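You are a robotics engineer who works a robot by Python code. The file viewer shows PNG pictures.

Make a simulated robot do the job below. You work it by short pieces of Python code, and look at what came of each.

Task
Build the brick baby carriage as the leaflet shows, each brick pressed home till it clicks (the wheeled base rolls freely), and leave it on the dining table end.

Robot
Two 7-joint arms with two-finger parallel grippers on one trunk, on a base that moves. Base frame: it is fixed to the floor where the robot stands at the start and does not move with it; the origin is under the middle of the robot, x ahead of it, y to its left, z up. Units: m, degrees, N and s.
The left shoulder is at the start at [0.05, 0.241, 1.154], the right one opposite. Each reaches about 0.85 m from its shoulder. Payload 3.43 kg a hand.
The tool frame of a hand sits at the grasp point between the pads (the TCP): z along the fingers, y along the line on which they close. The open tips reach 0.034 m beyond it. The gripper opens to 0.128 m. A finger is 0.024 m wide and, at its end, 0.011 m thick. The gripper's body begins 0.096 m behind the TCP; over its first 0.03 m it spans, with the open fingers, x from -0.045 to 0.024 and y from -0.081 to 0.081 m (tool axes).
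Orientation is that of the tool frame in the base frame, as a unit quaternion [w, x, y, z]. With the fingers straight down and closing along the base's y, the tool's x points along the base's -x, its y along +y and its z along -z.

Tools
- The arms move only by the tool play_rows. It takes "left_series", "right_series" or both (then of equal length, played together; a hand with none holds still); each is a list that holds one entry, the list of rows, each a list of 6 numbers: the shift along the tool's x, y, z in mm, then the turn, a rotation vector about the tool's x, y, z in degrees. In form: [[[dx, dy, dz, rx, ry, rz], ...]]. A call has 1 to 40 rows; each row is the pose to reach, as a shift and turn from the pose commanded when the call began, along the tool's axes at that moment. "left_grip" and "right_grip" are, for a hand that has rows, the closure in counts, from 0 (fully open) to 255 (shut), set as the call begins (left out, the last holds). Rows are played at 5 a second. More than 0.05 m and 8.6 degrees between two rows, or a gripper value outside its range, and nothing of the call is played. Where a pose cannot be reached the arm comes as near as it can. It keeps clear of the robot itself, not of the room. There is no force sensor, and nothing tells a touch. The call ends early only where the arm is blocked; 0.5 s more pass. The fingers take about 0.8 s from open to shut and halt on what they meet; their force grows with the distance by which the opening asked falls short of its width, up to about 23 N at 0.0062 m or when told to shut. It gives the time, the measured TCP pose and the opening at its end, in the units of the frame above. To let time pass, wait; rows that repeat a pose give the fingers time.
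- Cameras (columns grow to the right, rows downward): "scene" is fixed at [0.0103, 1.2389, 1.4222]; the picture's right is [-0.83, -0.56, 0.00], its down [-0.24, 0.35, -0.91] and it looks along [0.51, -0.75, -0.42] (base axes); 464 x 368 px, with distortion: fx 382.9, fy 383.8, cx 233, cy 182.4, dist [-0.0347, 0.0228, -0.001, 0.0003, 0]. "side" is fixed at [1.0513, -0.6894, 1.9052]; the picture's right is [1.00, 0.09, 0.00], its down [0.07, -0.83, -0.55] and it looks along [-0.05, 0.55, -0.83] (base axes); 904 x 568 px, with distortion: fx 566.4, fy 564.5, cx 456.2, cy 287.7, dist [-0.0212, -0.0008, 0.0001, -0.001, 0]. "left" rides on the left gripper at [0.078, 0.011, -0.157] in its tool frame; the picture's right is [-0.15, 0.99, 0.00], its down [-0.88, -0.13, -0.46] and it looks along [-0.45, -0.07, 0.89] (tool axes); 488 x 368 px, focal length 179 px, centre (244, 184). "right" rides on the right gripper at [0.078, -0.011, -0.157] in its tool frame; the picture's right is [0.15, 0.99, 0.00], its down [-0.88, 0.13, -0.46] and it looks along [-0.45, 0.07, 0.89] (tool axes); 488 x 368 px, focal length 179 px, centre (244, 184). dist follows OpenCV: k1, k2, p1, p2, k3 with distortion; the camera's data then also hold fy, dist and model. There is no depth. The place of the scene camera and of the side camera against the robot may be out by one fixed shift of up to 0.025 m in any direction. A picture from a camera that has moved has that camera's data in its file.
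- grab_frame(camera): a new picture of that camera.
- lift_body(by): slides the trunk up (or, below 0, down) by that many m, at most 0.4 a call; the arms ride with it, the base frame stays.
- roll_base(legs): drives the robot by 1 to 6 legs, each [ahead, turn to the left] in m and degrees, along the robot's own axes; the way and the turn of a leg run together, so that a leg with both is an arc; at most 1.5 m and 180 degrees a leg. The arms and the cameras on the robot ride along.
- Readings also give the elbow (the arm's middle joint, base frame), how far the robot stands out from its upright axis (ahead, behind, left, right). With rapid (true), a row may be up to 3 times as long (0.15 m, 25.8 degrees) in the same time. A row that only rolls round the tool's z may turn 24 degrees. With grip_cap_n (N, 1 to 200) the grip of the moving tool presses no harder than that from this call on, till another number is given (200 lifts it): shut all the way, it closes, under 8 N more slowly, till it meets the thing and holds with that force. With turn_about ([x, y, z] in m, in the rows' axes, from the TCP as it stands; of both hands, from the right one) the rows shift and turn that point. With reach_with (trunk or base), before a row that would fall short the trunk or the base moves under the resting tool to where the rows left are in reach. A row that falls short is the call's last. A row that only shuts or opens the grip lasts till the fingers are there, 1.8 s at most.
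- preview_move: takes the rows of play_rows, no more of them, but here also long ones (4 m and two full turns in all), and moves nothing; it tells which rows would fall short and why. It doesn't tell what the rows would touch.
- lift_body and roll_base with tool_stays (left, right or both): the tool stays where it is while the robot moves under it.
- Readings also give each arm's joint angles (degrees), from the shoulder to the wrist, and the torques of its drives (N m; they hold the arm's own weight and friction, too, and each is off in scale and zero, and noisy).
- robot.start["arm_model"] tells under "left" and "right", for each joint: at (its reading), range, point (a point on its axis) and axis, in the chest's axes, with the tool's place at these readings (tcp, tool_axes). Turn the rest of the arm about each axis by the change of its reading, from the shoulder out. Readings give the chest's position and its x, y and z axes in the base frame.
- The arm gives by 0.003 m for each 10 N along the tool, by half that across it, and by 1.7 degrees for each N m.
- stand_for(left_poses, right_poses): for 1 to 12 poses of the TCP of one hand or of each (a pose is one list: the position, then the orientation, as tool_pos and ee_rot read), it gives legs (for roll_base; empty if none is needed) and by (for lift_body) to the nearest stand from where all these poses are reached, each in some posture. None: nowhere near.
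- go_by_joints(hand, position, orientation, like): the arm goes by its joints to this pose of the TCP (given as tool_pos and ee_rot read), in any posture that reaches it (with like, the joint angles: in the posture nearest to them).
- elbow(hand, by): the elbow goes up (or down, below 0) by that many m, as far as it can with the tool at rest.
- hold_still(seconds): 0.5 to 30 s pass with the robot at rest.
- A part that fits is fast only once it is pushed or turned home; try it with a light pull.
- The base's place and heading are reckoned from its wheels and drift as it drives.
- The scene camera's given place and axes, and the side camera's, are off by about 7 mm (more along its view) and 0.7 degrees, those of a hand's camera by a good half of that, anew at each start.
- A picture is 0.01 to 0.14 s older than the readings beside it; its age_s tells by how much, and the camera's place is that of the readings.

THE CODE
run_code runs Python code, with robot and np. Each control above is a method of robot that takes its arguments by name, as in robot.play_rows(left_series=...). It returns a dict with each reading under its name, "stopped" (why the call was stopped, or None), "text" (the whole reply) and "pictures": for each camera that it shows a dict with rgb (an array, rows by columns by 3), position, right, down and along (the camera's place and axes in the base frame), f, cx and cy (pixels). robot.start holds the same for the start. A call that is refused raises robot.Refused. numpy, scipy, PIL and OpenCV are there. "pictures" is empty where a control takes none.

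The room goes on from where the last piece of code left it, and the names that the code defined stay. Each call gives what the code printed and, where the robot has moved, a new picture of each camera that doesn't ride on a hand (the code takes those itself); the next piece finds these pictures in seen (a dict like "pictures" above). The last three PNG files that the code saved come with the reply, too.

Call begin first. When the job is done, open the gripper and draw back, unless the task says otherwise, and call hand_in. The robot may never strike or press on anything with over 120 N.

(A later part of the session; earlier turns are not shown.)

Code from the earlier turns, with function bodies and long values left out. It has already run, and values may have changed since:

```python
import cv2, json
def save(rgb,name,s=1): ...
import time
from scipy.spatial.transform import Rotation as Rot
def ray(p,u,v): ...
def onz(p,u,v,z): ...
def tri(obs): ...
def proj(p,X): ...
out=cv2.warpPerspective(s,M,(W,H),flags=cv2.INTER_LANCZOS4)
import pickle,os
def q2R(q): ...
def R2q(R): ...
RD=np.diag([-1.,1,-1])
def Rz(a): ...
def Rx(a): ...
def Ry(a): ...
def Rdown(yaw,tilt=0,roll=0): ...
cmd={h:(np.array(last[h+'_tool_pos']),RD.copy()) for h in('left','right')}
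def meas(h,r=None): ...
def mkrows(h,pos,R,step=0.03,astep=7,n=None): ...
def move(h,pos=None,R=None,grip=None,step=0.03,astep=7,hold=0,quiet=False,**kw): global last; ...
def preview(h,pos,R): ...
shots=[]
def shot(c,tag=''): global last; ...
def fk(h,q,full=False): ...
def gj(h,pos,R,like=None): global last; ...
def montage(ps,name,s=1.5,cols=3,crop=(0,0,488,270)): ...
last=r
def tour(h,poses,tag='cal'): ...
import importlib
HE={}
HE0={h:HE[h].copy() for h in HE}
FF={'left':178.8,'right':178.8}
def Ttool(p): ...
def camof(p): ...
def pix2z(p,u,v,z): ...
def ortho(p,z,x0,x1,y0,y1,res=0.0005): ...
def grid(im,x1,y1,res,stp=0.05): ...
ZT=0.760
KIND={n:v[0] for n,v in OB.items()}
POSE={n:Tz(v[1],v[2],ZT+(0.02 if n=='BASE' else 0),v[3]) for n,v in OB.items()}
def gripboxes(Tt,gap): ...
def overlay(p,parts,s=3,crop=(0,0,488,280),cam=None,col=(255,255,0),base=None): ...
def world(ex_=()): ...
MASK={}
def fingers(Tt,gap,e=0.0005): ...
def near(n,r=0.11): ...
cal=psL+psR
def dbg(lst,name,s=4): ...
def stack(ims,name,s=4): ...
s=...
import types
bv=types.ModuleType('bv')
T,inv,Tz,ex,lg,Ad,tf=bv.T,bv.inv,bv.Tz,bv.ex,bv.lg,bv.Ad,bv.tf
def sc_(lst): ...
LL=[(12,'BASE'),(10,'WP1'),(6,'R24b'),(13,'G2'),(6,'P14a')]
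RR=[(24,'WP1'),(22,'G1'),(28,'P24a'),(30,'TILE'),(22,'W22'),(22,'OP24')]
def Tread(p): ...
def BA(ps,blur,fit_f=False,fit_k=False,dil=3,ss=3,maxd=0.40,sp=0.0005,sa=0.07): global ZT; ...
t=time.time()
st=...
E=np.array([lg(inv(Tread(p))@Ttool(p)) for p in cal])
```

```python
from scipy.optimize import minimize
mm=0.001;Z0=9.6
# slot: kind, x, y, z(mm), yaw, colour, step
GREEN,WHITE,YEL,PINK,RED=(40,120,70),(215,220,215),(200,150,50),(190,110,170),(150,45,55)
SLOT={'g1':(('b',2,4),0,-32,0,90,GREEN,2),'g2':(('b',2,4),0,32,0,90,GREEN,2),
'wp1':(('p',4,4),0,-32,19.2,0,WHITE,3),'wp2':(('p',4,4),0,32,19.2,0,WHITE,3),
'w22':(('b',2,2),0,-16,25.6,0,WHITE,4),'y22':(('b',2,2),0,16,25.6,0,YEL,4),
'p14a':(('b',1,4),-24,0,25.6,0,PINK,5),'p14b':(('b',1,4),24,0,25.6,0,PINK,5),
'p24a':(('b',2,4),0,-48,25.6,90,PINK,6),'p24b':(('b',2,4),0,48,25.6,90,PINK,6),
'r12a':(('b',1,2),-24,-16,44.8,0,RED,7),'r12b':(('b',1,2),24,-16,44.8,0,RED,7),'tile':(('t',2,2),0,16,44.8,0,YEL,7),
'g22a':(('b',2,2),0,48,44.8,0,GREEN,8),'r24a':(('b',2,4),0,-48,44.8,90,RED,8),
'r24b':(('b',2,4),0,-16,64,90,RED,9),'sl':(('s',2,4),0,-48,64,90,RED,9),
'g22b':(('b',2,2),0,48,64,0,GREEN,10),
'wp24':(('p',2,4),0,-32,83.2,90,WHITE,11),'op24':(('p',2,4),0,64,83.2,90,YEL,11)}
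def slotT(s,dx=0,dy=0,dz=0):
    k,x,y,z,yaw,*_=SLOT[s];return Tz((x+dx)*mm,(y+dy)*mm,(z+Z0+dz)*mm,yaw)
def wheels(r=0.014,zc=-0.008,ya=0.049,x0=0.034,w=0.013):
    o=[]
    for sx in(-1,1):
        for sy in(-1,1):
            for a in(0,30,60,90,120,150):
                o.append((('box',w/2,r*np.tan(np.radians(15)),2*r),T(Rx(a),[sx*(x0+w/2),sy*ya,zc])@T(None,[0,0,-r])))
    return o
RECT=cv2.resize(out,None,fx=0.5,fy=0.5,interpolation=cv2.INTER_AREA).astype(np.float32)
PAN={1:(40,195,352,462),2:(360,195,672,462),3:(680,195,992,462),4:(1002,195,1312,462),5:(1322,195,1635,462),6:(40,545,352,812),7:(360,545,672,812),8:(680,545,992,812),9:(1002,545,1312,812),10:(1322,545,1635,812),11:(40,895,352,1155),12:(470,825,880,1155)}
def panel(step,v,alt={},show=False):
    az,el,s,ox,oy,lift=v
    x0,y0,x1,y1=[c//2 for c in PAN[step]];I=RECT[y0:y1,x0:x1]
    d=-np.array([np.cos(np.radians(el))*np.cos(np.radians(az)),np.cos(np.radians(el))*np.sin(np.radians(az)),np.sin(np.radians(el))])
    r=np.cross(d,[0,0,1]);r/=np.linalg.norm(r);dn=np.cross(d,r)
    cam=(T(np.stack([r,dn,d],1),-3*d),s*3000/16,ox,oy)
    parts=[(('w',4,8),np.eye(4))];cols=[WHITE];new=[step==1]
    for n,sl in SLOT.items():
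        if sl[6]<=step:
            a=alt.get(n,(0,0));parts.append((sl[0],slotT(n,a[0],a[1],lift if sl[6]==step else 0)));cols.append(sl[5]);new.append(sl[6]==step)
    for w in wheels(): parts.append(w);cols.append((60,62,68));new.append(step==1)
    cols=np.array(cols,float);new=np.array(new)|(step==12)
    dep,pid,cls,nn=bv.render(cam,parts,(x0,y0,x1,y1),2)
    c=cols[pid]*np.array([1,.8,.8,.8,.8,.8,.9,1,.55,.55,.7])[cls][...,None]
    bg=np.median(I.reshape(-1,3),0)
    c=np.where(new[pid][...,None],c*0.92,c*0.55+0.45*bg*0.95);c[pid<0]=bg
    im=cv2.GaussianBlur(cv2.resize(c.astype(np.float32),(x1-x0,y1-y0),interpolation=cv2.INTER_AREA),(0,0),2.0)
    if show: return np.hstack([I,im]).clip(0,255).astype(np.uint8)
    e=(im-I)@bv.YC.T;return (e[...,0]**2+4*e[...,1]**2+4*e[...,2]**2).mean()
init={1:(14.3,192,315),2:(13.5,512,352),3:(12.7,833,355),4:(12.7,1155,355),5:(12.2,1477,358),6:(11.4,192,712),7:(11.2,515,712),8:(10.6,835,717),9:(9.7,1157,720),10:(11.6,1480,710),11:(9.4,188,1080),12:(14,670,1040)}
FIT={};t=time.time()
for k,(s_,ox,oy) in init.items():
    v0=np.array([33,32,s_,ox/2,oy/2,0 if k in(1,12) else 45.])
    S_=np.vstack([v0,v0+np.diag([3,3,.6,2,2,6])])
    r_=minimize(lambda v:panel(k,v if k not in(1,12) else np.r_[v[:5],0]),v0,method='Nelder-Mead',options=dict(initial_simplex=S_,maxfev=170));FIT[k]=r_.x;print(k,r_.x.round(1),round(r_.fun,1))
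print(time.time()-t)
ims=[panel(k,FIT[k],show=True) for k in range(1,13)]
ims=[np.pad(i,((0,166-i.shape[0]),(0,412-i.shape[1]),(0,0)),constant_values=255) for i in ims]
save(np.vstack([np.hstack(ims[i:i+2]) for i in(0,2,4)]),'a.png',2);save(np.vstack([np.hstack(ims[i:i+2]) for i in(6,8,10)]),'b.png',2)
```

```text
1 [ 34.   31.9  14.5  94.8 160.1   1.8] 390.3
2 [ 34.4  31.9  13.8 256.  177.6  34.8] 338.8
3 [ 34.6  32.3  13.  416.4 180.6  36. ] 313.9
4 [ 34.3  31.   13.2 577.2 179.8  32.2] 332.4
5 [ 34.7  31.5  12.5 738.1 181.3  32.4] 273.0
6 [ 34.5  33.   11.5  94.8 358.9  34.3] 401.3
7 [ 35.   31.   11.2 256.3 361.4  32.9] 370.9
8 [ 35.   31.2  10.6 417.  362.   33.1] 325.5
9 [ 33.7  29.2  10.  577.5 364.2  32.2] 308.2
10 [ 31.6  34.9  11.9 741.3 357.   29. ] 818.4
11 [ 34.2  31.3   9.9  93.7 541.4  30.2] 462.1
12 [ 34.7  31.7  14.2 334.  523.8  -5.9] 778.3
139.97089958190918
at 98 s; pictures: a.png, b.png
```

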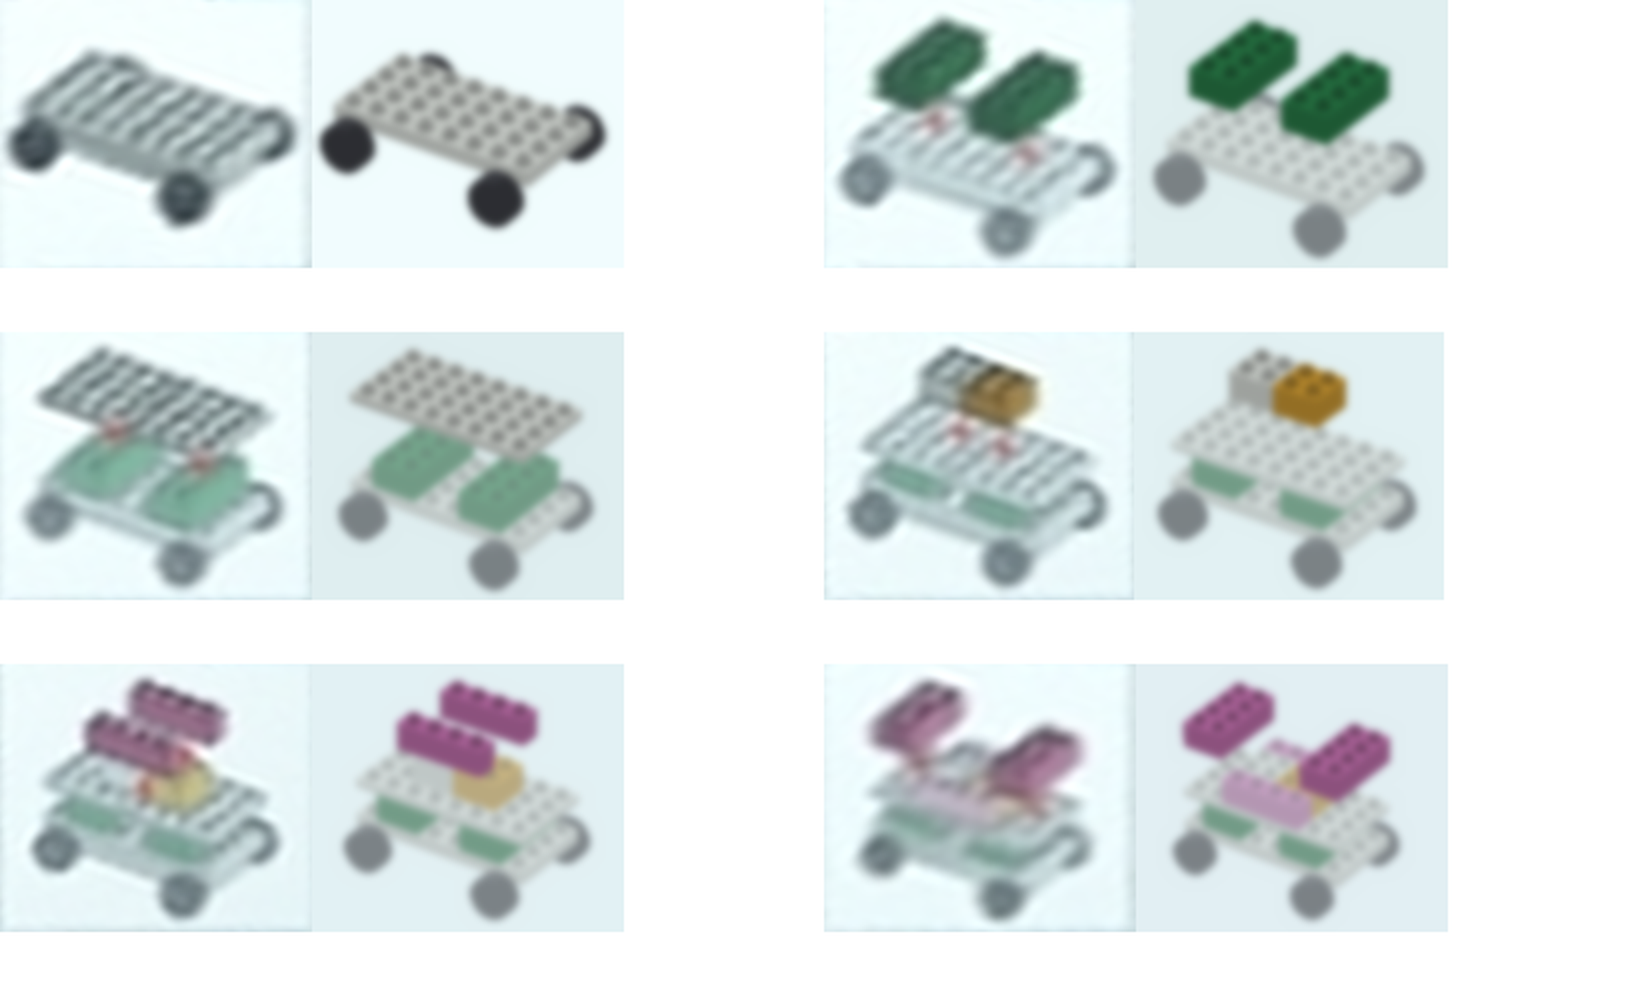

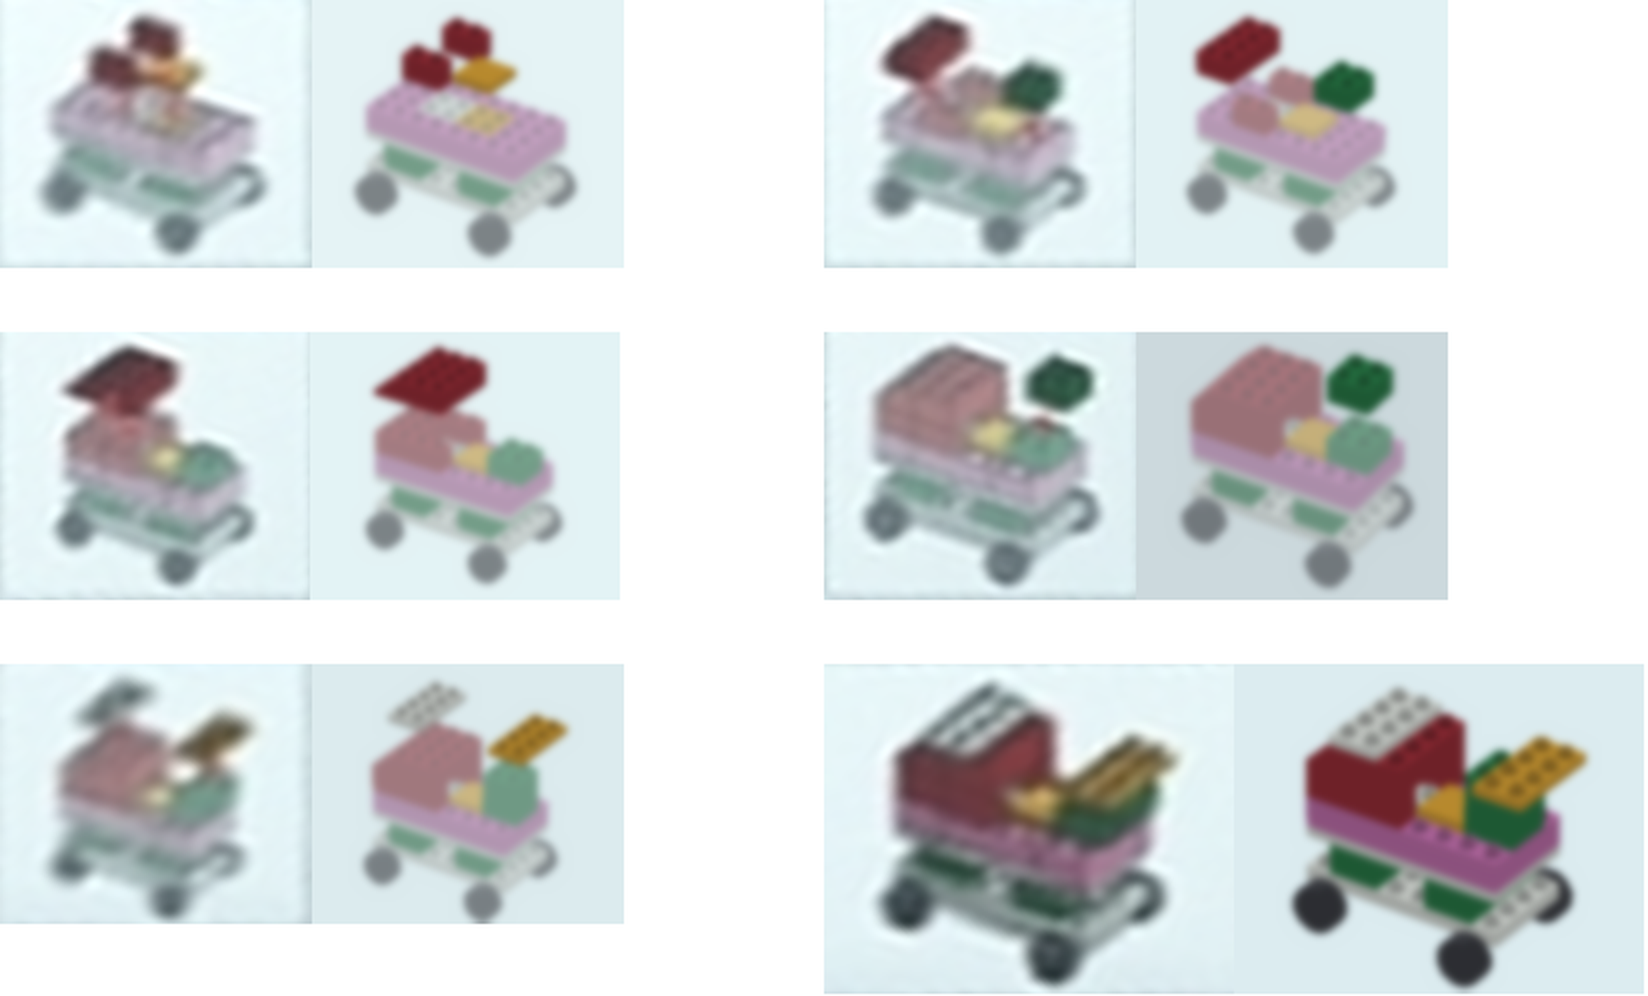

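```python
SLOT['g22b']=(('b',2,2),0,64,64,0,GREEN,10)
for k in(10,11,12):
    v0=FIT[k].copy();v0[:2]=[34.5,31.5];v0[5]=32 if k<12 else 0
    S_=np.vstack([v0,v0+np.diag([1,1,.3,1,1,2])])
    r_=minimize(lambda v:panel(k,v if k!=12 else np.r_[v[:5],0]),v0,method='Nelder-Mead',options=dict(initial_simplex=S_,maxfev=150));FIT[k]=r_.x;print(k,r_.x.round(1),round(r_.fun,1))
FIT[12][5]=0
for n,sl in SLOT.items():
    ks=[k for k in(sl[6],sl[6]+1,12) if k<=12];ks=sorted(set(ks))
    b=np.array([panel(k,FIT[k]) for k in ks])
    print(n,ks,{a:(np.array([panel(k,FIT[k],{n:a}) for k in ks])-b).round(0).astype(int).tolist() for a in((16,0),(-16,0),(0,16),(0,-16))})
ims=[panel(k,FIT[k],show=True) for k in (10,11,12)]
stack(ims,'a.png',3)
save(out[800:1180,350:1650],'b.png',1.4)
```

```text
10 [ 35.3  31.8  11.7 739.1 357.3  32.8] 508.3
11 [ 35.2  31.7   9.8  93.1 541.3  32. ] 416.1
12 [ 35.3  31.2  14.2 333.7 523.8   0.8] 628.0
g1 [2, 3, 12] {(16, 0): [494, 32, 19], (-16, 0): [524, 29, 65], (0, 16): [987, 79, 53], (0, -16): [1062, 191, 69]}
g2 [2, 3, 12] {(16, 0): [414, 67, 21], (-16, 0): [494, 97, 69], (0, 16): [1058, 128, 118], (0, -16): [975, 113, 65]}
wp1 [3, 4, 12] {(16, 0): [133, 52, 65], (-16, 0): [150, 31, 24], (0, 16): [95, 33, 10], (0, -16): [155, 40, 13]}
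wp2 [3, 4, 12] {(16, 0): [81, 58, 78], (-16, 0): [123, 49, 11], (0, 16): [115, 34, 31], (0, -16): [66, 38, 14]}
w22 [4, 5, 12] {(16, 0): [81, -1, 1], (-16, 0): [92, 1, 0], (0, 16): [83, 20, -1], (0, -16): [117, 0, 0]}
y22 [4, 5, 12] {(16, 0): [246, 57, 23], (-16, 0): [361, 71, 2], (0, 16): [398, 62, 0], (0, -16): [166, 42, 0]}
p14a [5, 6, 12] {(16, 0): [312, 21, 5], (-16, 0): [492, 38, 11], (0, 16): [294, 8, 0], (0, -16): [276, 15, 0]}
p14b [5, 6, 12] {(16, 0): [371, 43, 64], (-16, 0): [200, -1, 26], (0, 16): [149, 10, 2], (0, -16): [255, 12, 11]}
p24a [6, 7, 12] {(16, 0): [262, 24, 79], (-16, 0): [192, 12, 37], (0, 16): [407, 46, 32], (0, -16): [456, 68, 103]}
p24b [6, 7, 12] {(16, 0): [115, 38, 36], (-16, 0): [186, 40, 59], (0, 16): [360, 77, 179], (0, -16): [334, 7, 41]}
r12a [7, 8, 12] {(16, 0): [257, 48, 42], (-16, 0): [342, 58, 111], (0, 16): [321, 36, 99], (0, -16): [348, 51, 46]}
r12b [7, 8, 12] {(16, 0): [265, 33, 44], (-16, 0): [189, 7, 12], (0, 16): [157, 10, 17], (0, -16): [342, 24, 24]}
tile [7, 8, 12] {(16, 0): [83, 20, 74], (-16, 0): [167, 5, 10], (0, 16): [200, 12, 10], (0, -16): [80, 11, 23]}
g22a [8, 9, 12] {(16, 0): [157, 16, 46], (-16, 0): [316, 81, 57], (0, 16): [400, 56, 124], (0, -16): [310, 52, 80]}
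r24a [8, 9, 12] {(16, 0): [370, 38, 145], (-16, 0): [333, 14, 31], (0, 16): [613, 76, 37], (0, -16): [713, 125, 283]}
r24b [9, 10, 12] {(16, 0): [138, 37, 91], (-16, 0): [177, 114, 207], (0, 16): [305, 98, 232], (0, -16): [225, 20, 82]}
sl [9, 10, 12] {(16, 0): [173, 31, 43], (-16, 0): [104, 41, 21], (0, 16): [250, 50, 16], (0, -16): [351, 154, 307]}
g22b [10, 11, 12] {(16, 0): [324, 38, 48], (-16, 0): [372, 39, 65], (0, 16): [470, 86, 226], (0, -16): [441, 50, 157]}
wp24 [11, 12] {(16, 0): [40, 68], (-16, 0): [38, 86], (0, 16): [96, 163], (0, -16): [97, 222]}
op24 [11, 12] {(16, 0): [86, 99], (-16, 0): [126, 154], (0, 16): [261, 259], (0, -16): [283, 331]}
at 98 s; pictures: a.png, b.png
```

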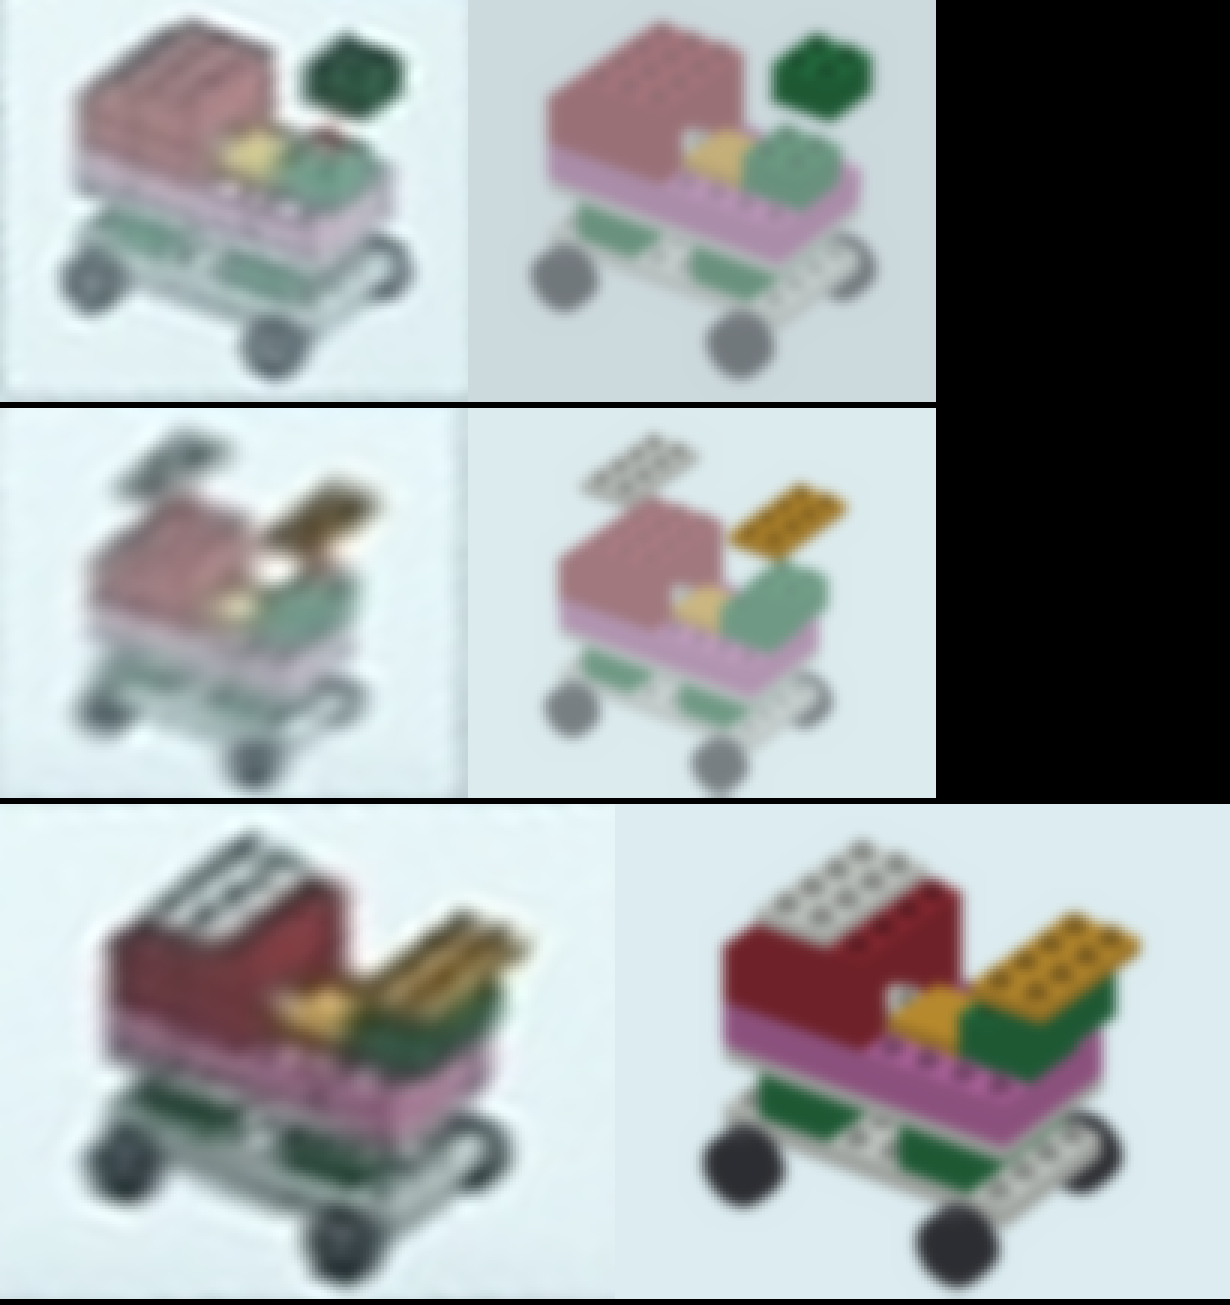

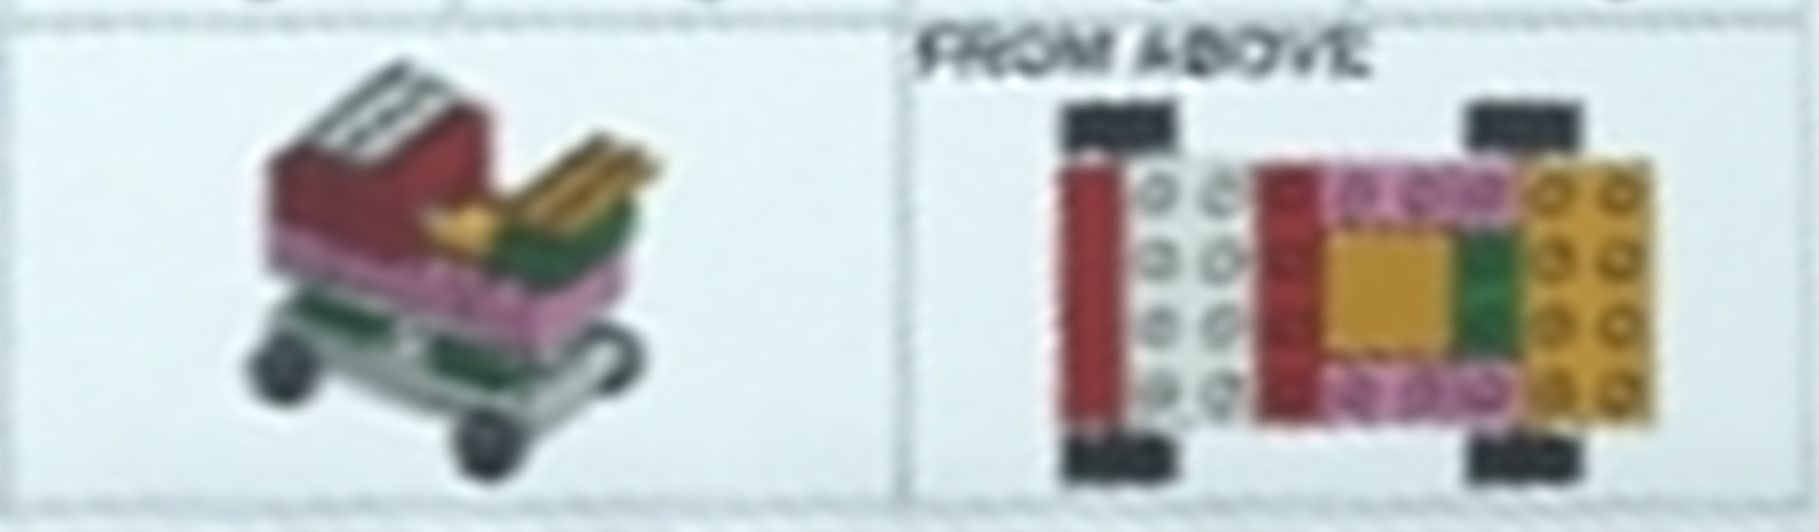

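```python
def state():
    pickle.dump(dict(HE=HE,HE0=HE0,FF=FF,POSE=POSE,ZT=ZT,cmd=cmd),open('state.pkl','wb'))
state()
for n in POSE: print(n,(POSE[n][:2,3]*1000).round(1),np.degrees(np.arctan2(POSE[n][1,0],POSE[n][0,0])).round(1),end='; ')
print()
def cnt(gap): return int(np.clip(round(255*(1-gap/0.128)),0,255))
def grip(h,gap,hold=5,**kw): return move(h,grip=cnt(gap),hold=hold,**kw)
ims=[]
for h in('left','right'):
    for g_ in(0.07,0.0):
        grip(h,g_);p=shot(h);p['T']=Tread(p)
        ims.append(overlay(p,fingers(p['T'],p['gap'],0),s=4,crop=(130,130,360,260)))
save(np.vstack([np.hstack(ims[:2]),np.hstack(ims[2:])]),'a.png')
for h,pos,yaw in(('right',[0.563,0.10,0.83],90),('right',[0.563,0.10,0.92],90),('right',[0.563,0.0,0.83],0),('left',[0.563,-0.01,0.83],-90),('left',[0.718,0.183,0.82],-87),('left',[0.698,0.457,0.80],-3),('left',[0.698,0.457,0.80],-93),('right',[0.738,-0.105,0.80],0),('right',[0.412,-0.279,0.80],0),('right',[0.42,-0.044,0.80],70),('left',[0.381,0.252,0.80],0)):
    print(h,pos,yaw,preview(h,pos,Rdown(yaw)))
```

```text
G1 [501.9 -65.2] 5.6; G2 [698.9 462.5] 85.0; WP1 [588.2  48.4] -1.1; WP2 [608.2 406.9] -0.5; Y22 [ 411.6 -277.3] 1.3; W22 [458.1  19.2] -2.3; P14a [385.1 257.8] 4.1; P14b [ 488.8 -302.4] 30.3; P24a [ 552.7 -161.8] 0.4; P24b [ 740.2 -104.5] 1.8; R12a [429.4 345.8] 114.5; R12b [ 416.2 -136.6] -28.4; TILE [674.4  56.1] 13.3; G22a [ 495.7 -161.8] 2.5; G22b [ 557.  -323.3] 3.4; R24a [422.5 260.9] 7.6; R24b [406.2 434.4] -15.8; SL [ 634.3 -272.8] -112.8; WP24 [ 681.5 -100.6] -35.6; OP24 [419.8 -41.3] 70.4; BLUE [502.  442.5] 26.3; BASE [716.7 181.4] 2.1; 
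left at [0.5521 0.4466 0.9987] err [ 2.1 -3.4 -1.3] [0. 0. 0.] gap 0.0698 stop None
left at [0.5521 0.4466 0.9987] err [ 2.1 -3.4 -1.3] [0. 0. 0.] gap 0.0 stop None
right at [ 0.58   -0.1999  0.9804] err [0.  0.1 0.4] [0.   0.11 0.  ] gap 0.0703 stop None
right at [ 0.5799 -0.1999  0.9804] err [-0.1  0.1  0.4] [0.   0.11 0.  ] gap 0.0001 stop None
right [0.563, 0.1, 0.83] 90 every row is in reach
right [0.563, 0.1, 0.92] 90 every row is in reach
right [0.563, 0.0, 0.83] 0 every row is in reach
left [0.563, -0.01, 0.83] -90 every row is in reach
left [0.718, 0.183, 0.82] -87 every row is in reach
left [0.698, 0.457, 0.8] -3 every row is in reach
left [0.698, 0.457, 0.8] -93 every row is in reach
right [0.738, -0.105, 0.8] 0 every row is in reach
right [0.412, -0.279, 0.8] 0 every row is in reach
right [0.42, -0.044, 0.8] 70 every row is in reach
left [0.381, 0.252, 0.8] 0 every row is in reach
at 107 s; pictures: scene, side, a.png
```

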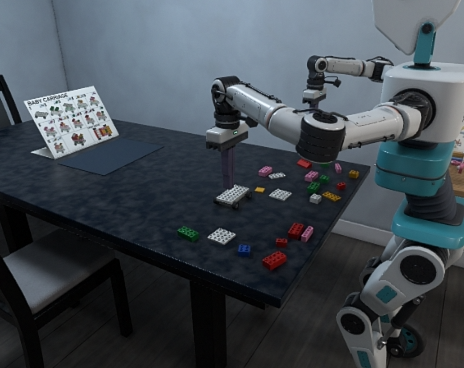

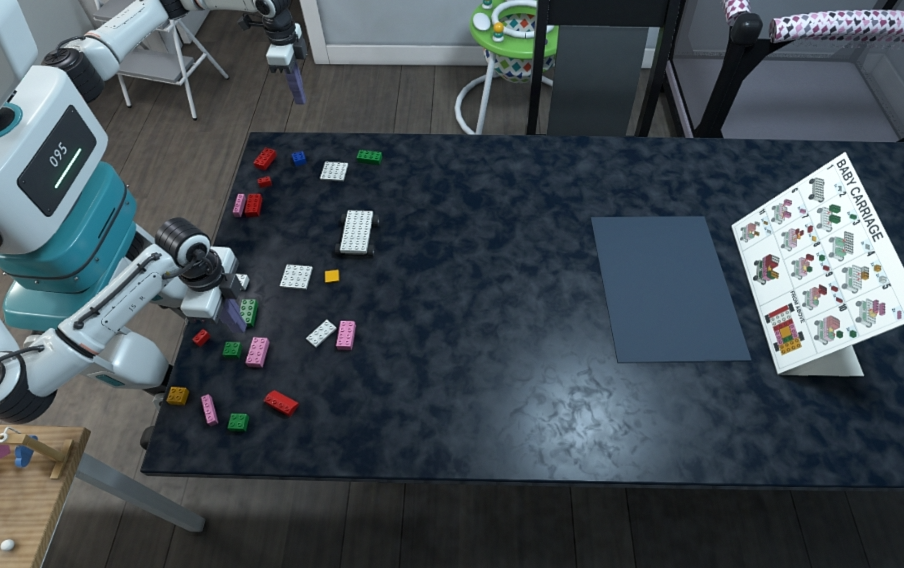

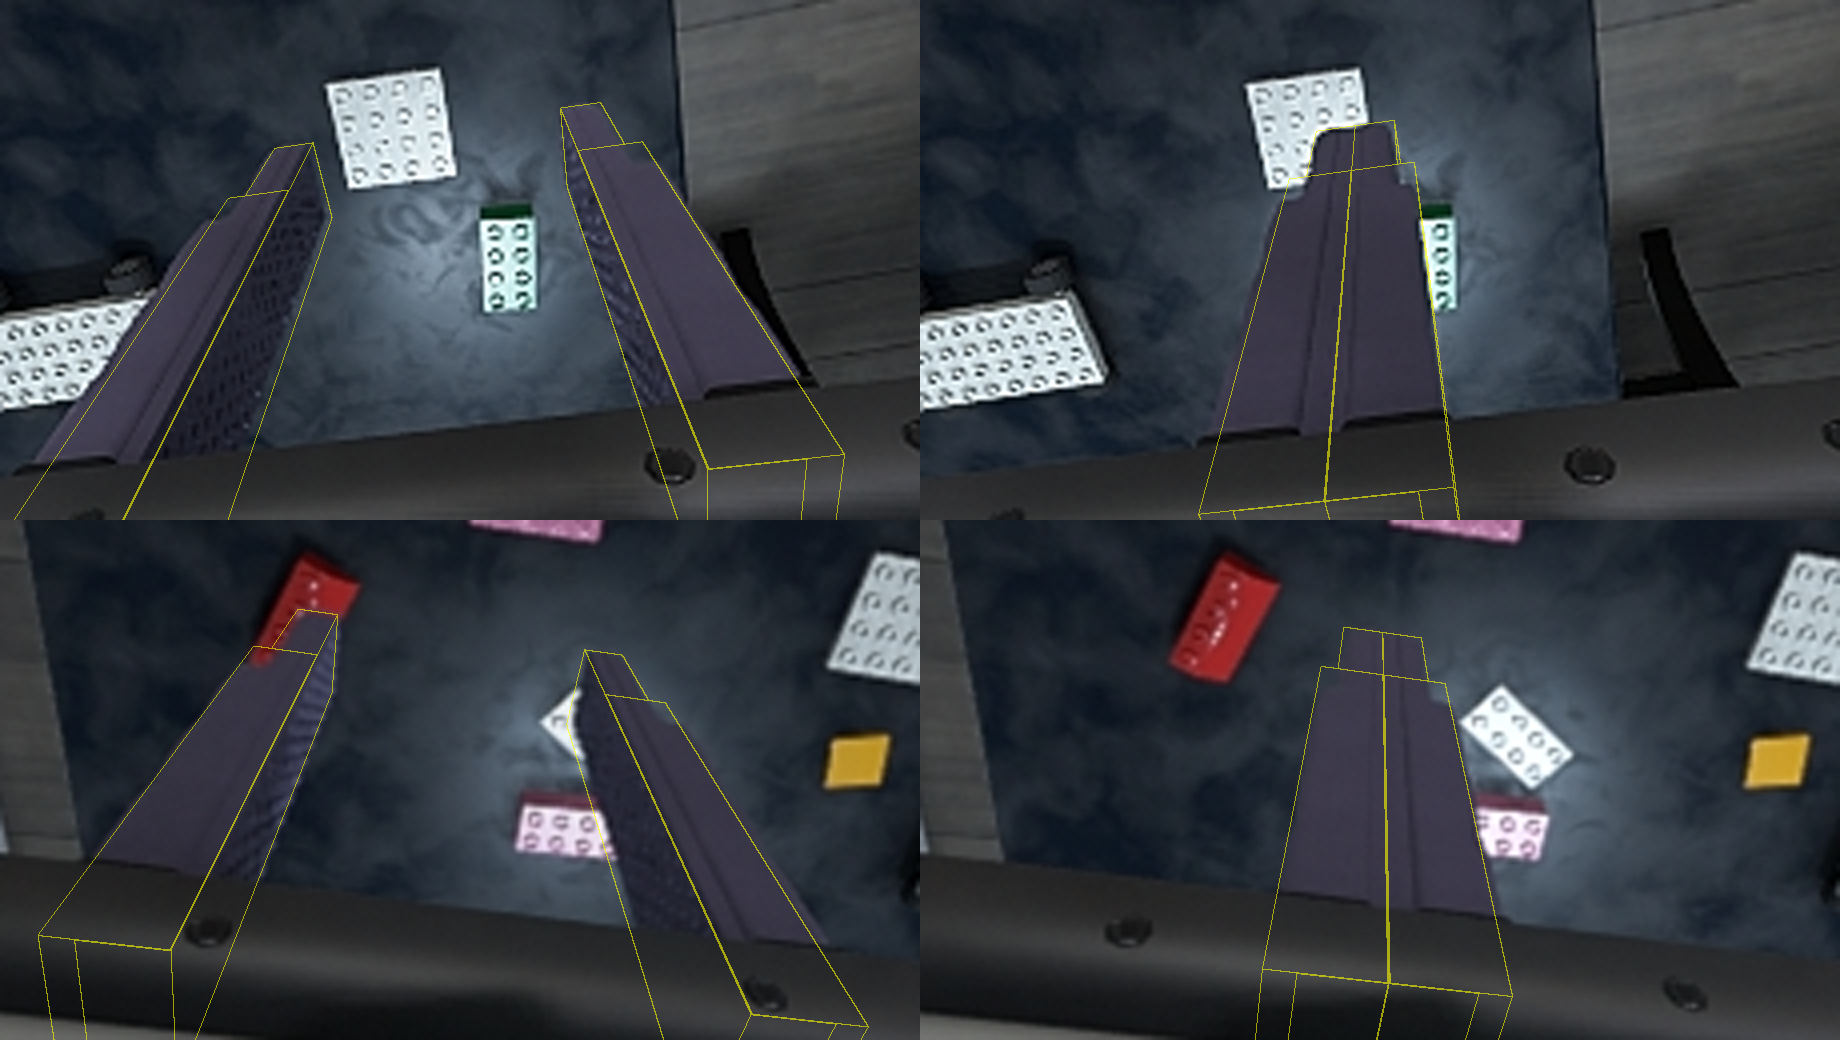

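```python
def fingers(Tt,gap,e=0.0004):
    o=[]
    for s in(1,-1):
        o.append((('box',0.012+e,0.0055+e,0.13+e),Tt@T(None,[0,s*(gap/2+0.0055),-0.096])))
        o.append((('box',0.0121+e,0.0075+e,0.097),Tt@T(None,[0,s*(gap/2+0.0076),-0.096])))
        o.append((('box',0.0122+e,0.009+e,0.07),Tt@T(None,[0,s*(gap/2+0.0092),-0.096])))
    return o
def look(h,tag=''):
    p=shot(h,tag);p['T']=Tread(p);return p
ASM=[]   # slots built
HELD={'left':None,'right':None}  # (name, T tool->brick)
def asm_parts(): return [(('w',4,8),np.eye(4))]+[(SLOT[s][0],slotT(s)) for s in ASM]
def asm_world(): return [(k,POSE['BASE']@A) for k,A in asm_parts()]
def loose(ex_=()): return [n for n in POSE if n!='BASE' and n not in ex_]
def hand_occ(p,held=True):
    h=p['cam'];o=fingers(Ttool(p),p['gap'])
    if held and HELD[h]: o.append((KIND[HELD[h][0]],Ttool(p)@HELD[h][1]))
    return o+p.get('other',[])
def others(n,r=0.13): return [(KIND[m],POSE[m]) for m in loose((n,)) if np.linalg.norm(POSE[m][:2,3]-POSE[n][:2,3])<r]+(asm_world() if n!='BASE' else [])
def locate(p,ex_=(),maxd=0.36,blurs=(1.0,0.5,0.5)):
    h=p['cam'];Tr=Tread(p)
    for b in blurs:
        Tt=Ttool(p);cam=camof(p);w=1/np.array([.001]*3+[np.radians(.1)]*3)**2
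        H=np.diag(w);g=-w*lg(inv(Tr)@Tt);k=0
        for o in loose(ex_):
            if np.linalg.norm(POSE[o][:3,3]-cam[0][:3,3])>maxd: continue
            L=bv.lin(p['rgb'],h,cam,POSE[o],[(KIND[o],np.eye(4))],hand_occ(p)+others(o),MASK[h],blur=b,ss=2 if b>0.6 else 3)
            if L is None or L['n']<200 or L['r2']<0.6: continue
            A=-Ad(inv(POSE[o])@Tt);H+=A.T@L['H']@A;g+=A.T@L['g'];k+=1
        p['T']=Tt@ex(np.linalg.solve(H,g))
    return k
def jac(h,q):
    p0,R0_=fk(h,q);J=np.zeros((6,7))
    for i in range(7):
        q2=np.array(q,float);q2[i]+=0.1;p1,R1=fk(h,q2);J[:3,i]=(p1-p0)/np.radians(.1);J[3:,i]=Rot.from_matrix(R1@R0_.T).as_rotvec()/np.radians(.1)
    return J
def force(h,tau0):
    J=jac(h,last[h+'_joint angles']);d=np.array(last[h+'_joint torques'])-tau0
    return -np.linalg.lstsq(J[:3].T,d,rcond=None)[0]
def tau(h): return np.array(last[h+'_joint torques'])
for h,xy in(('left',(0.56,0.27)),('right',(0.655,-0.185))):
    move(h,[*xy,0.85],Rdown(0));move(h,[*xy,0.800],step=0.015,hold=2);t0=tau(h)
    for z in(0.798,0.796,0.795,0.794,0.793,0.792,0.791,0.797):
        move(h,[*xy,z],hold=2,quiet=True);p=look(h);k=locate(p)
        print(h,z,'read',((Tread(p)[:3,3]-cmd[h][0])*1000).round(1),'vis',((p['T'][:3,3]-cmd[h][0])*1000).round(1),k,'F',force(h,t0).round(1))
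    move(h,[*xy,0.88])
```

```text
left at [0.5596 0.2707 0.8482] err [-0.4  0.7 -1.8] [0.11 0.   0.  ] gap 0.0 stop None
left at [0.5597 0.2726 0.8   ] err [-0.3  2.6  0. ] [ 0.11  0.   -0.11] gap 0.0 stop None
left 0.798 read [ 0.1  1.4 -0.5] vis [ 0.3  1.3 -0.5] 5 F [-0.5  0.8  1.6]
left 0.796 read [ 0.6  0.8 -0.1] vis [0.9 0.2 0. ] 5 F [-0.3  0.3  1.4]
left 0.795 read [ 0.6  0.1 -0.7] vis [ 0.9  0.3 -0.1] 5 F [-0.5  1.   1.6]
left 0.794 read [1.1 0.2 0.1] vis [ 0.9  0.2 -0.1] 5 F [-0.9  1.   2.7]
left 0.793 read [1.2 0.2 1.2] vis [0.9 0.2 0.9] 5 F [-1.2  1.2  4.4]
left 0.792 read [1.2 0.2 2.2] vis [0.9 0.2 1.9] 5 F [-0.9  0.9  4.1]
left 0.791 read [1.2 0.2 3.2] vis [0.9 0.2 2.9] 5 F [-1.8  1.3  6.1]
left 0.797 read [-0.1 -0.4 -0.4] vis [ 0.7  0.1 -0.1] 5 F [-0.5 -0.1  0.7]
left at [0.5617 0.2703 0.8811] err [1.7 0.3 1.1] [ 0.   -0.11  0.  ] gap 0.0 stop None
right at [ 0.6563 -0.1833  0.8517] err [1.3 1.7 1.7] [ 0.    0.11 -0.11] gap 0.0001 stop None
right at [ 0.6538 -0.1831  0.8019] err [-1.2  1.9  1.9] [0.   0.11 0.  ] gap 0.0001 stop None
right 0.798 read [-1.2  0.9  0.3] vis [-2.   1.1  1.5] 9 F [-0.3  0.1 -0.8]
right 0.796 read [-0.5 -0.2  0.5] vis [-1.4  0.2  1.6] 9 F [-0.2 -1.1 -0.3]
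right 0.795 read [-0.2 -2.2  0.6] vis [-0.9 -0.7  1.5] 9 F [-0.8 -1.1  0.5]
right 0.794 read [ 0.1 -1.   0.7] vis [-1.  -0.6  1.4] 9 F [-0.6 -0.8  0. ]
right 0.793 read [-0.4 -0.7  0.7] vis [-0.3 -0.3  1.9] 9 F [-1.2 -1.6  1.1]
right 0.792 read [-0.4 -0.6  1.7] vis [-0.3 -0.2  2.9] 9 F [-0.5 -0.7  2.9]
right 0.791 read [-0.4 -0.6  2.7] vis [-0.3 -0.2  3.9] 9 F [-1.1 -1.3  5. ]
right 0.797 read [ 0.6 -0.6  0.2] vis [-0.7  0.   1. ] 9 F [-1.  -0.3 -0. ]
right at [ 0.6565 -0.188   0.8795] err [ 1.5 -3.  -0.5] [ 0.    0.11 -0.11] gap 0.0001 stop None
at 127 s; pictures: scene, side
```

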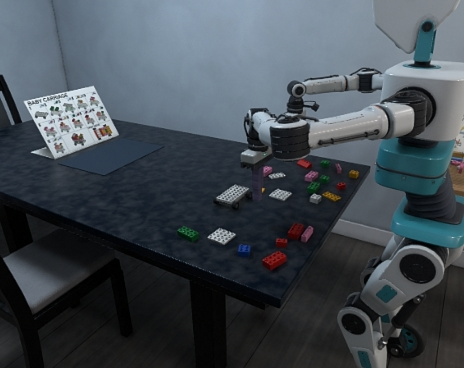

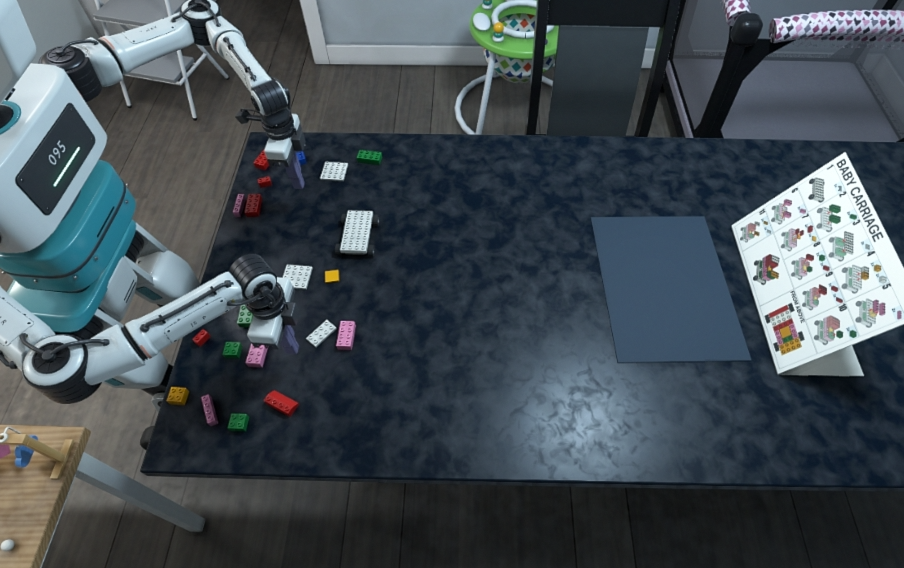

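```python
TIP={'left':0.0337,'right':0.0347}
def yawof(A): return np.degrees(np.arctan2(A[1,0],A[0,0]))
def toolyaw(R): return yawof(R@RD.T)
def wrap(a): return (a+180)%360-180
def gn(linf,A,A0,sig,blurs,Aprior=None):
    w=1/np.array(sig,float)**2;L=None
    for b in blurs:
        Ls=[l for l in linf(A,b) if l is not None]
        if not Ls: return A,None
        H=np.diag(w)+sum(l['H'] for l in Ls);g=-w*lg(inv(A0)@A)+sum(l['g'] for l in Ls)
        x=np.linalg.solve(H,g);A=A@ex(x);L=Ls[0];L['cov']=np.sqrt(np.diag(np.linalg.inv(H)));L['step']=x
    return A,L
rad=np.radians
def fit_loose(p,n,blurs=(2,1.5,1,0.7,0.5,0.5),upd=True):
    parts=asm_parts() if n=='BASE' else [(KIND[n],np.eye(4))]
    occ=hand_occ(p)+others(n,0.16)
    f=lambda A,b:[bv.lin(p['rgb'],p['cam'],camof(p),A,parts,occ,MASK[p['cam']],blur=b,ss=2 if b>0.8 else 3,dbg=True)]
    A,L=gn(f,POSE[n],POSE[n],[.01,.01,1e-6,1e-6,1e-6,.2],blurs)
    if L is None: print(n,'not seen');return None
    d=(A[:2,3]-POSE[n][:2,3])*1000
    print(' fit',n,'shift',d.round(1),'dyaw %.1f r2 %.2f n %d'%(wrap(yawof(A)-yawof(POSE[n])),L['r2'],L['n']))
    if upd and L['r2']>0.55: POSE[n]=A
    return L
def fit_held(p,blurs=(1.5,1,0.7,0.5,0.5),sig=(.002,.002,.0005,rad(1.0),rad(1.0),rad(2)),prior=None,upd=True,quiet=False):
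    h=p['cam'];n,G_=HELD[h];Tt=Ttool(p)
    occ=hand_occ(p,False)+[(KIND[m],POSE[m]) for m in loose()]
    f=lambda A,b:[bv.lin(p['rgb'],h,camof(p),Tt@A,[(KIND[n],np.eye(4))],occ,MASK[h],blur=b,ss=2 if b>0.8 else 4,dbg=True,ctx=asm_world() if 'BASE' in POSE else (),dil=1)]
    A,L=gn(f,G_,G_ if prior is None else prior,sig,blurs)
    if L is None: print('held not seen');return None
    e=lg(inv(G_)@A)
    if not quiet: print(' held',n,'in tool',(A[:3,3]*1000).round(1),'change',(e[:3]*1000).round(2),np.degrees(e[3:]).round(2),'r2 %.2f n %d'%(L['r2'],L['n']),'sd',(L['cov'][:3]*1000).round(2),np.degrees(L['cov'][3:]).round(2))
    L['A']=A
    if upd: HELD[h]=(n,A)
    return L
ZSAFE=0.90
def travel(h,pos,R,z=None,grip=None):
    z=max(z or ZSAFE,pos[2]);c=cmd[h][0]
    if c[2]<z-0.002: 
        r=move(h,[c[0],c[1],z],quiet=True)
        if r['stopped']: raise RuntimeError('stopped')
    t=preview(h,[pos[0],pos[1],z],R)
    if 'short' in t: raise RuntimeError(t)
    r=move(h,[pos[0],pos[1],z],R,grip=grip,quiet=True,step=0.035,astep=8)
    if r['stopped']: raise RuntimeError('stopped')
    if pos[2]<z: r=move(h,pos,R,quiet=True,hold=1)
    if r['stopped']: raise RuntimeError('stopped')
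def grasp_pose(h,n,axis,yaw0,tip,off=0):
    A=POSE[n];y=yawof(A)+(0 if axis=='y' else 90)
    y=yaw0+((y-yaw0+90)%180-90);R=Rdown(y)
    return np.r_[A[:2,3],A[2,3]+tip+TIP[h]]+R[:,0]*off,R
def hover(h,n,axis,yaw0,tip,off=0,clear=0.016,z=None):
    k=KIND[n];w=(k[2] if axis=='y' else k[1])*0.016;top=bv.dims(k)[2]+0.004
    pos,R=grasp_pose(h,n,axis,yaw0,top+0.02,off)
    travel(h,pos,R,z=z,grip=cnt(w+clear))
    move(h,pos-[0,0,0.003],hold=2,quiet=True)
    p=look(h,'hover '+n);locate(p,(n,));L=fit_loose(p,n)
    return p,L
def servo(h,posf,n_it=2,ex_=(),tol=0.0004):
    # bring the true TCP to posf (pos,R), by pictures of the loose bricks
    for it in range(n_it+1):
        p=look(h);locate(p,ex_);pos,R=posf
        e=pos-p['T'][:3,3]
        if np.abs(e).max()<tol or it==n_it: break
        move(h,cmd[h][0]+e,R,hold=2,quiet=True)
    return p,e
def pick(h,n,axis,yaw0,tip,off=0,clear=0.016,lift=0.05,cap=None,z=None):
    k=KIND[n];w=(k[2] if axis=='y' else k[1])*0.016;top=bv.dims(k)[2]+0.004
    p,L=hover(h,n,axis,yaw0,tip,off,clear,z)
    if L is None or L['r2']<0.6 or np.abs(L['step'][:2]).max()>0.0005: raise RuntimeError('brick not found')
    bias=cmd[h][0]-p['T'][:3,3]
    pos,R=grasp_pose(h,n,axis,yaw0,top+0.004,off);move(h,pos+bias*0.5,R,hold=2,quiet=True,step=0.01)
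    p=look(h);locate(p,(n,));fit_loose(p,n,(0.7,0.5));bias=cmd[h][0]-p['T'][:3,3]
    pos,R=grasp_pose(h,n,axis,yaw0,tip,off);move(h,pos+bias+[0,0,0.0015],R,hold=2,quiet=True,step=0.006)
    p,e=servo(h,(pos,R),2,(n,),0.0003);print(' at grasp, off by',(e*1000).round(1))
    r=move(h,grip=255,hold=7,quiet=True,grip_cap_n=cap or 200);gap=r[h+'_finger_gap']
    p=look(h,'grasped');locate(p,(n,))
    G_=inv(p['T'])@POSE[n]
    # the jaws centre and square the brick
    Rg=np.round(G_[:3,:3]);G_=T(Rg,[G_[0,3],0,G_[2,3]])
    print(' gap %.1f'%(gap*1000),'expected in tool',(G_[:3,3]*1000).round(1))
    if abs(gap-w)>0.005: raise RuntimeError('gap')
    HELD[h]=(n,G_);G0[h]=G_.copy();OLD[n]=POSE.pop(n) if n!='BASE' else POSE[n]
    move(h,cmd[h][0]+[0,0,lift],step=0.015,hold=1,quiet=True)
    p=look(h,'lifted');L=fit_held(p)
    return p,L
G0={};OLD={}
def setdown(h,x,y,yaw,z=None,zb=None,clear=0.014):
    n,G_=HELD[h];zb=zb or ZT
    Tt=Tz(x,y,zb,yaw)@inv(G_);R=Rdown(toolyaw(Tt[:3,:3]));pos=np.array([x,y,zb])-R@G_[:3,3]
    travel(h,pos+[0,0,0.012],R,z=z);move(h,pos+[0,0,0.003],hold=2,quiet=True,step=0.005)
    p=look(h);locate(p);bias=cmd[h][0]-p['T'][:3,3]
    move(h,pos+bias-[0,0,0.0003],hold=2,quiet=True)
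    move(h,grip=cnt(last[h+'_finger_gap']+clear),hold=6,quiet=True)
    HELD[h]=None;POSE[n]=Tz(x,y,zb,yaw)
    move(h,cmd[h][0]+[0,0,0.035],step=0.012,hold=1,quiet=True)
    p=look(h);locate(p,(n,));return p,fit_loose(p,n)
move('right',[0.58,-0.25,0.93],Rdown(0))
p,L=pick('left','WP1','x',-90,0.0012)
save(overlay(p,hand_occ(p),s=3),'a.png');stack([L['dbg']],'b.png',5)
```

```text
right at [ 0.5808 -0.2506  0.9312] err [ 0.8 -0.6  1.2] [ 0.23 -0.11  0.  ] gap 0.0001 stop None
 fit WP1 shift [-0.2 -0. ] dyaw -0.0 r2 0.88 n 2643
 fit WP1 shift [0. 0.] dyaw -0.0 r2 0.86 n 2889
 at grasp, off by [ 0.1 -0.9  0.1]
 gap 62.8 expected in tool [-0.7  0.  34.8]
 held WP1 in tool [-0.9 -0.8 35.1] change [-0.82 -0.17 -0.32] [-0.3   0.25 -0.04] r2 0.84 n 3081 sd [0.04 0.08 0.16] [0.14 0.2  0.07]
at 140 s; pictures: scene, side, a.png, b.png
```

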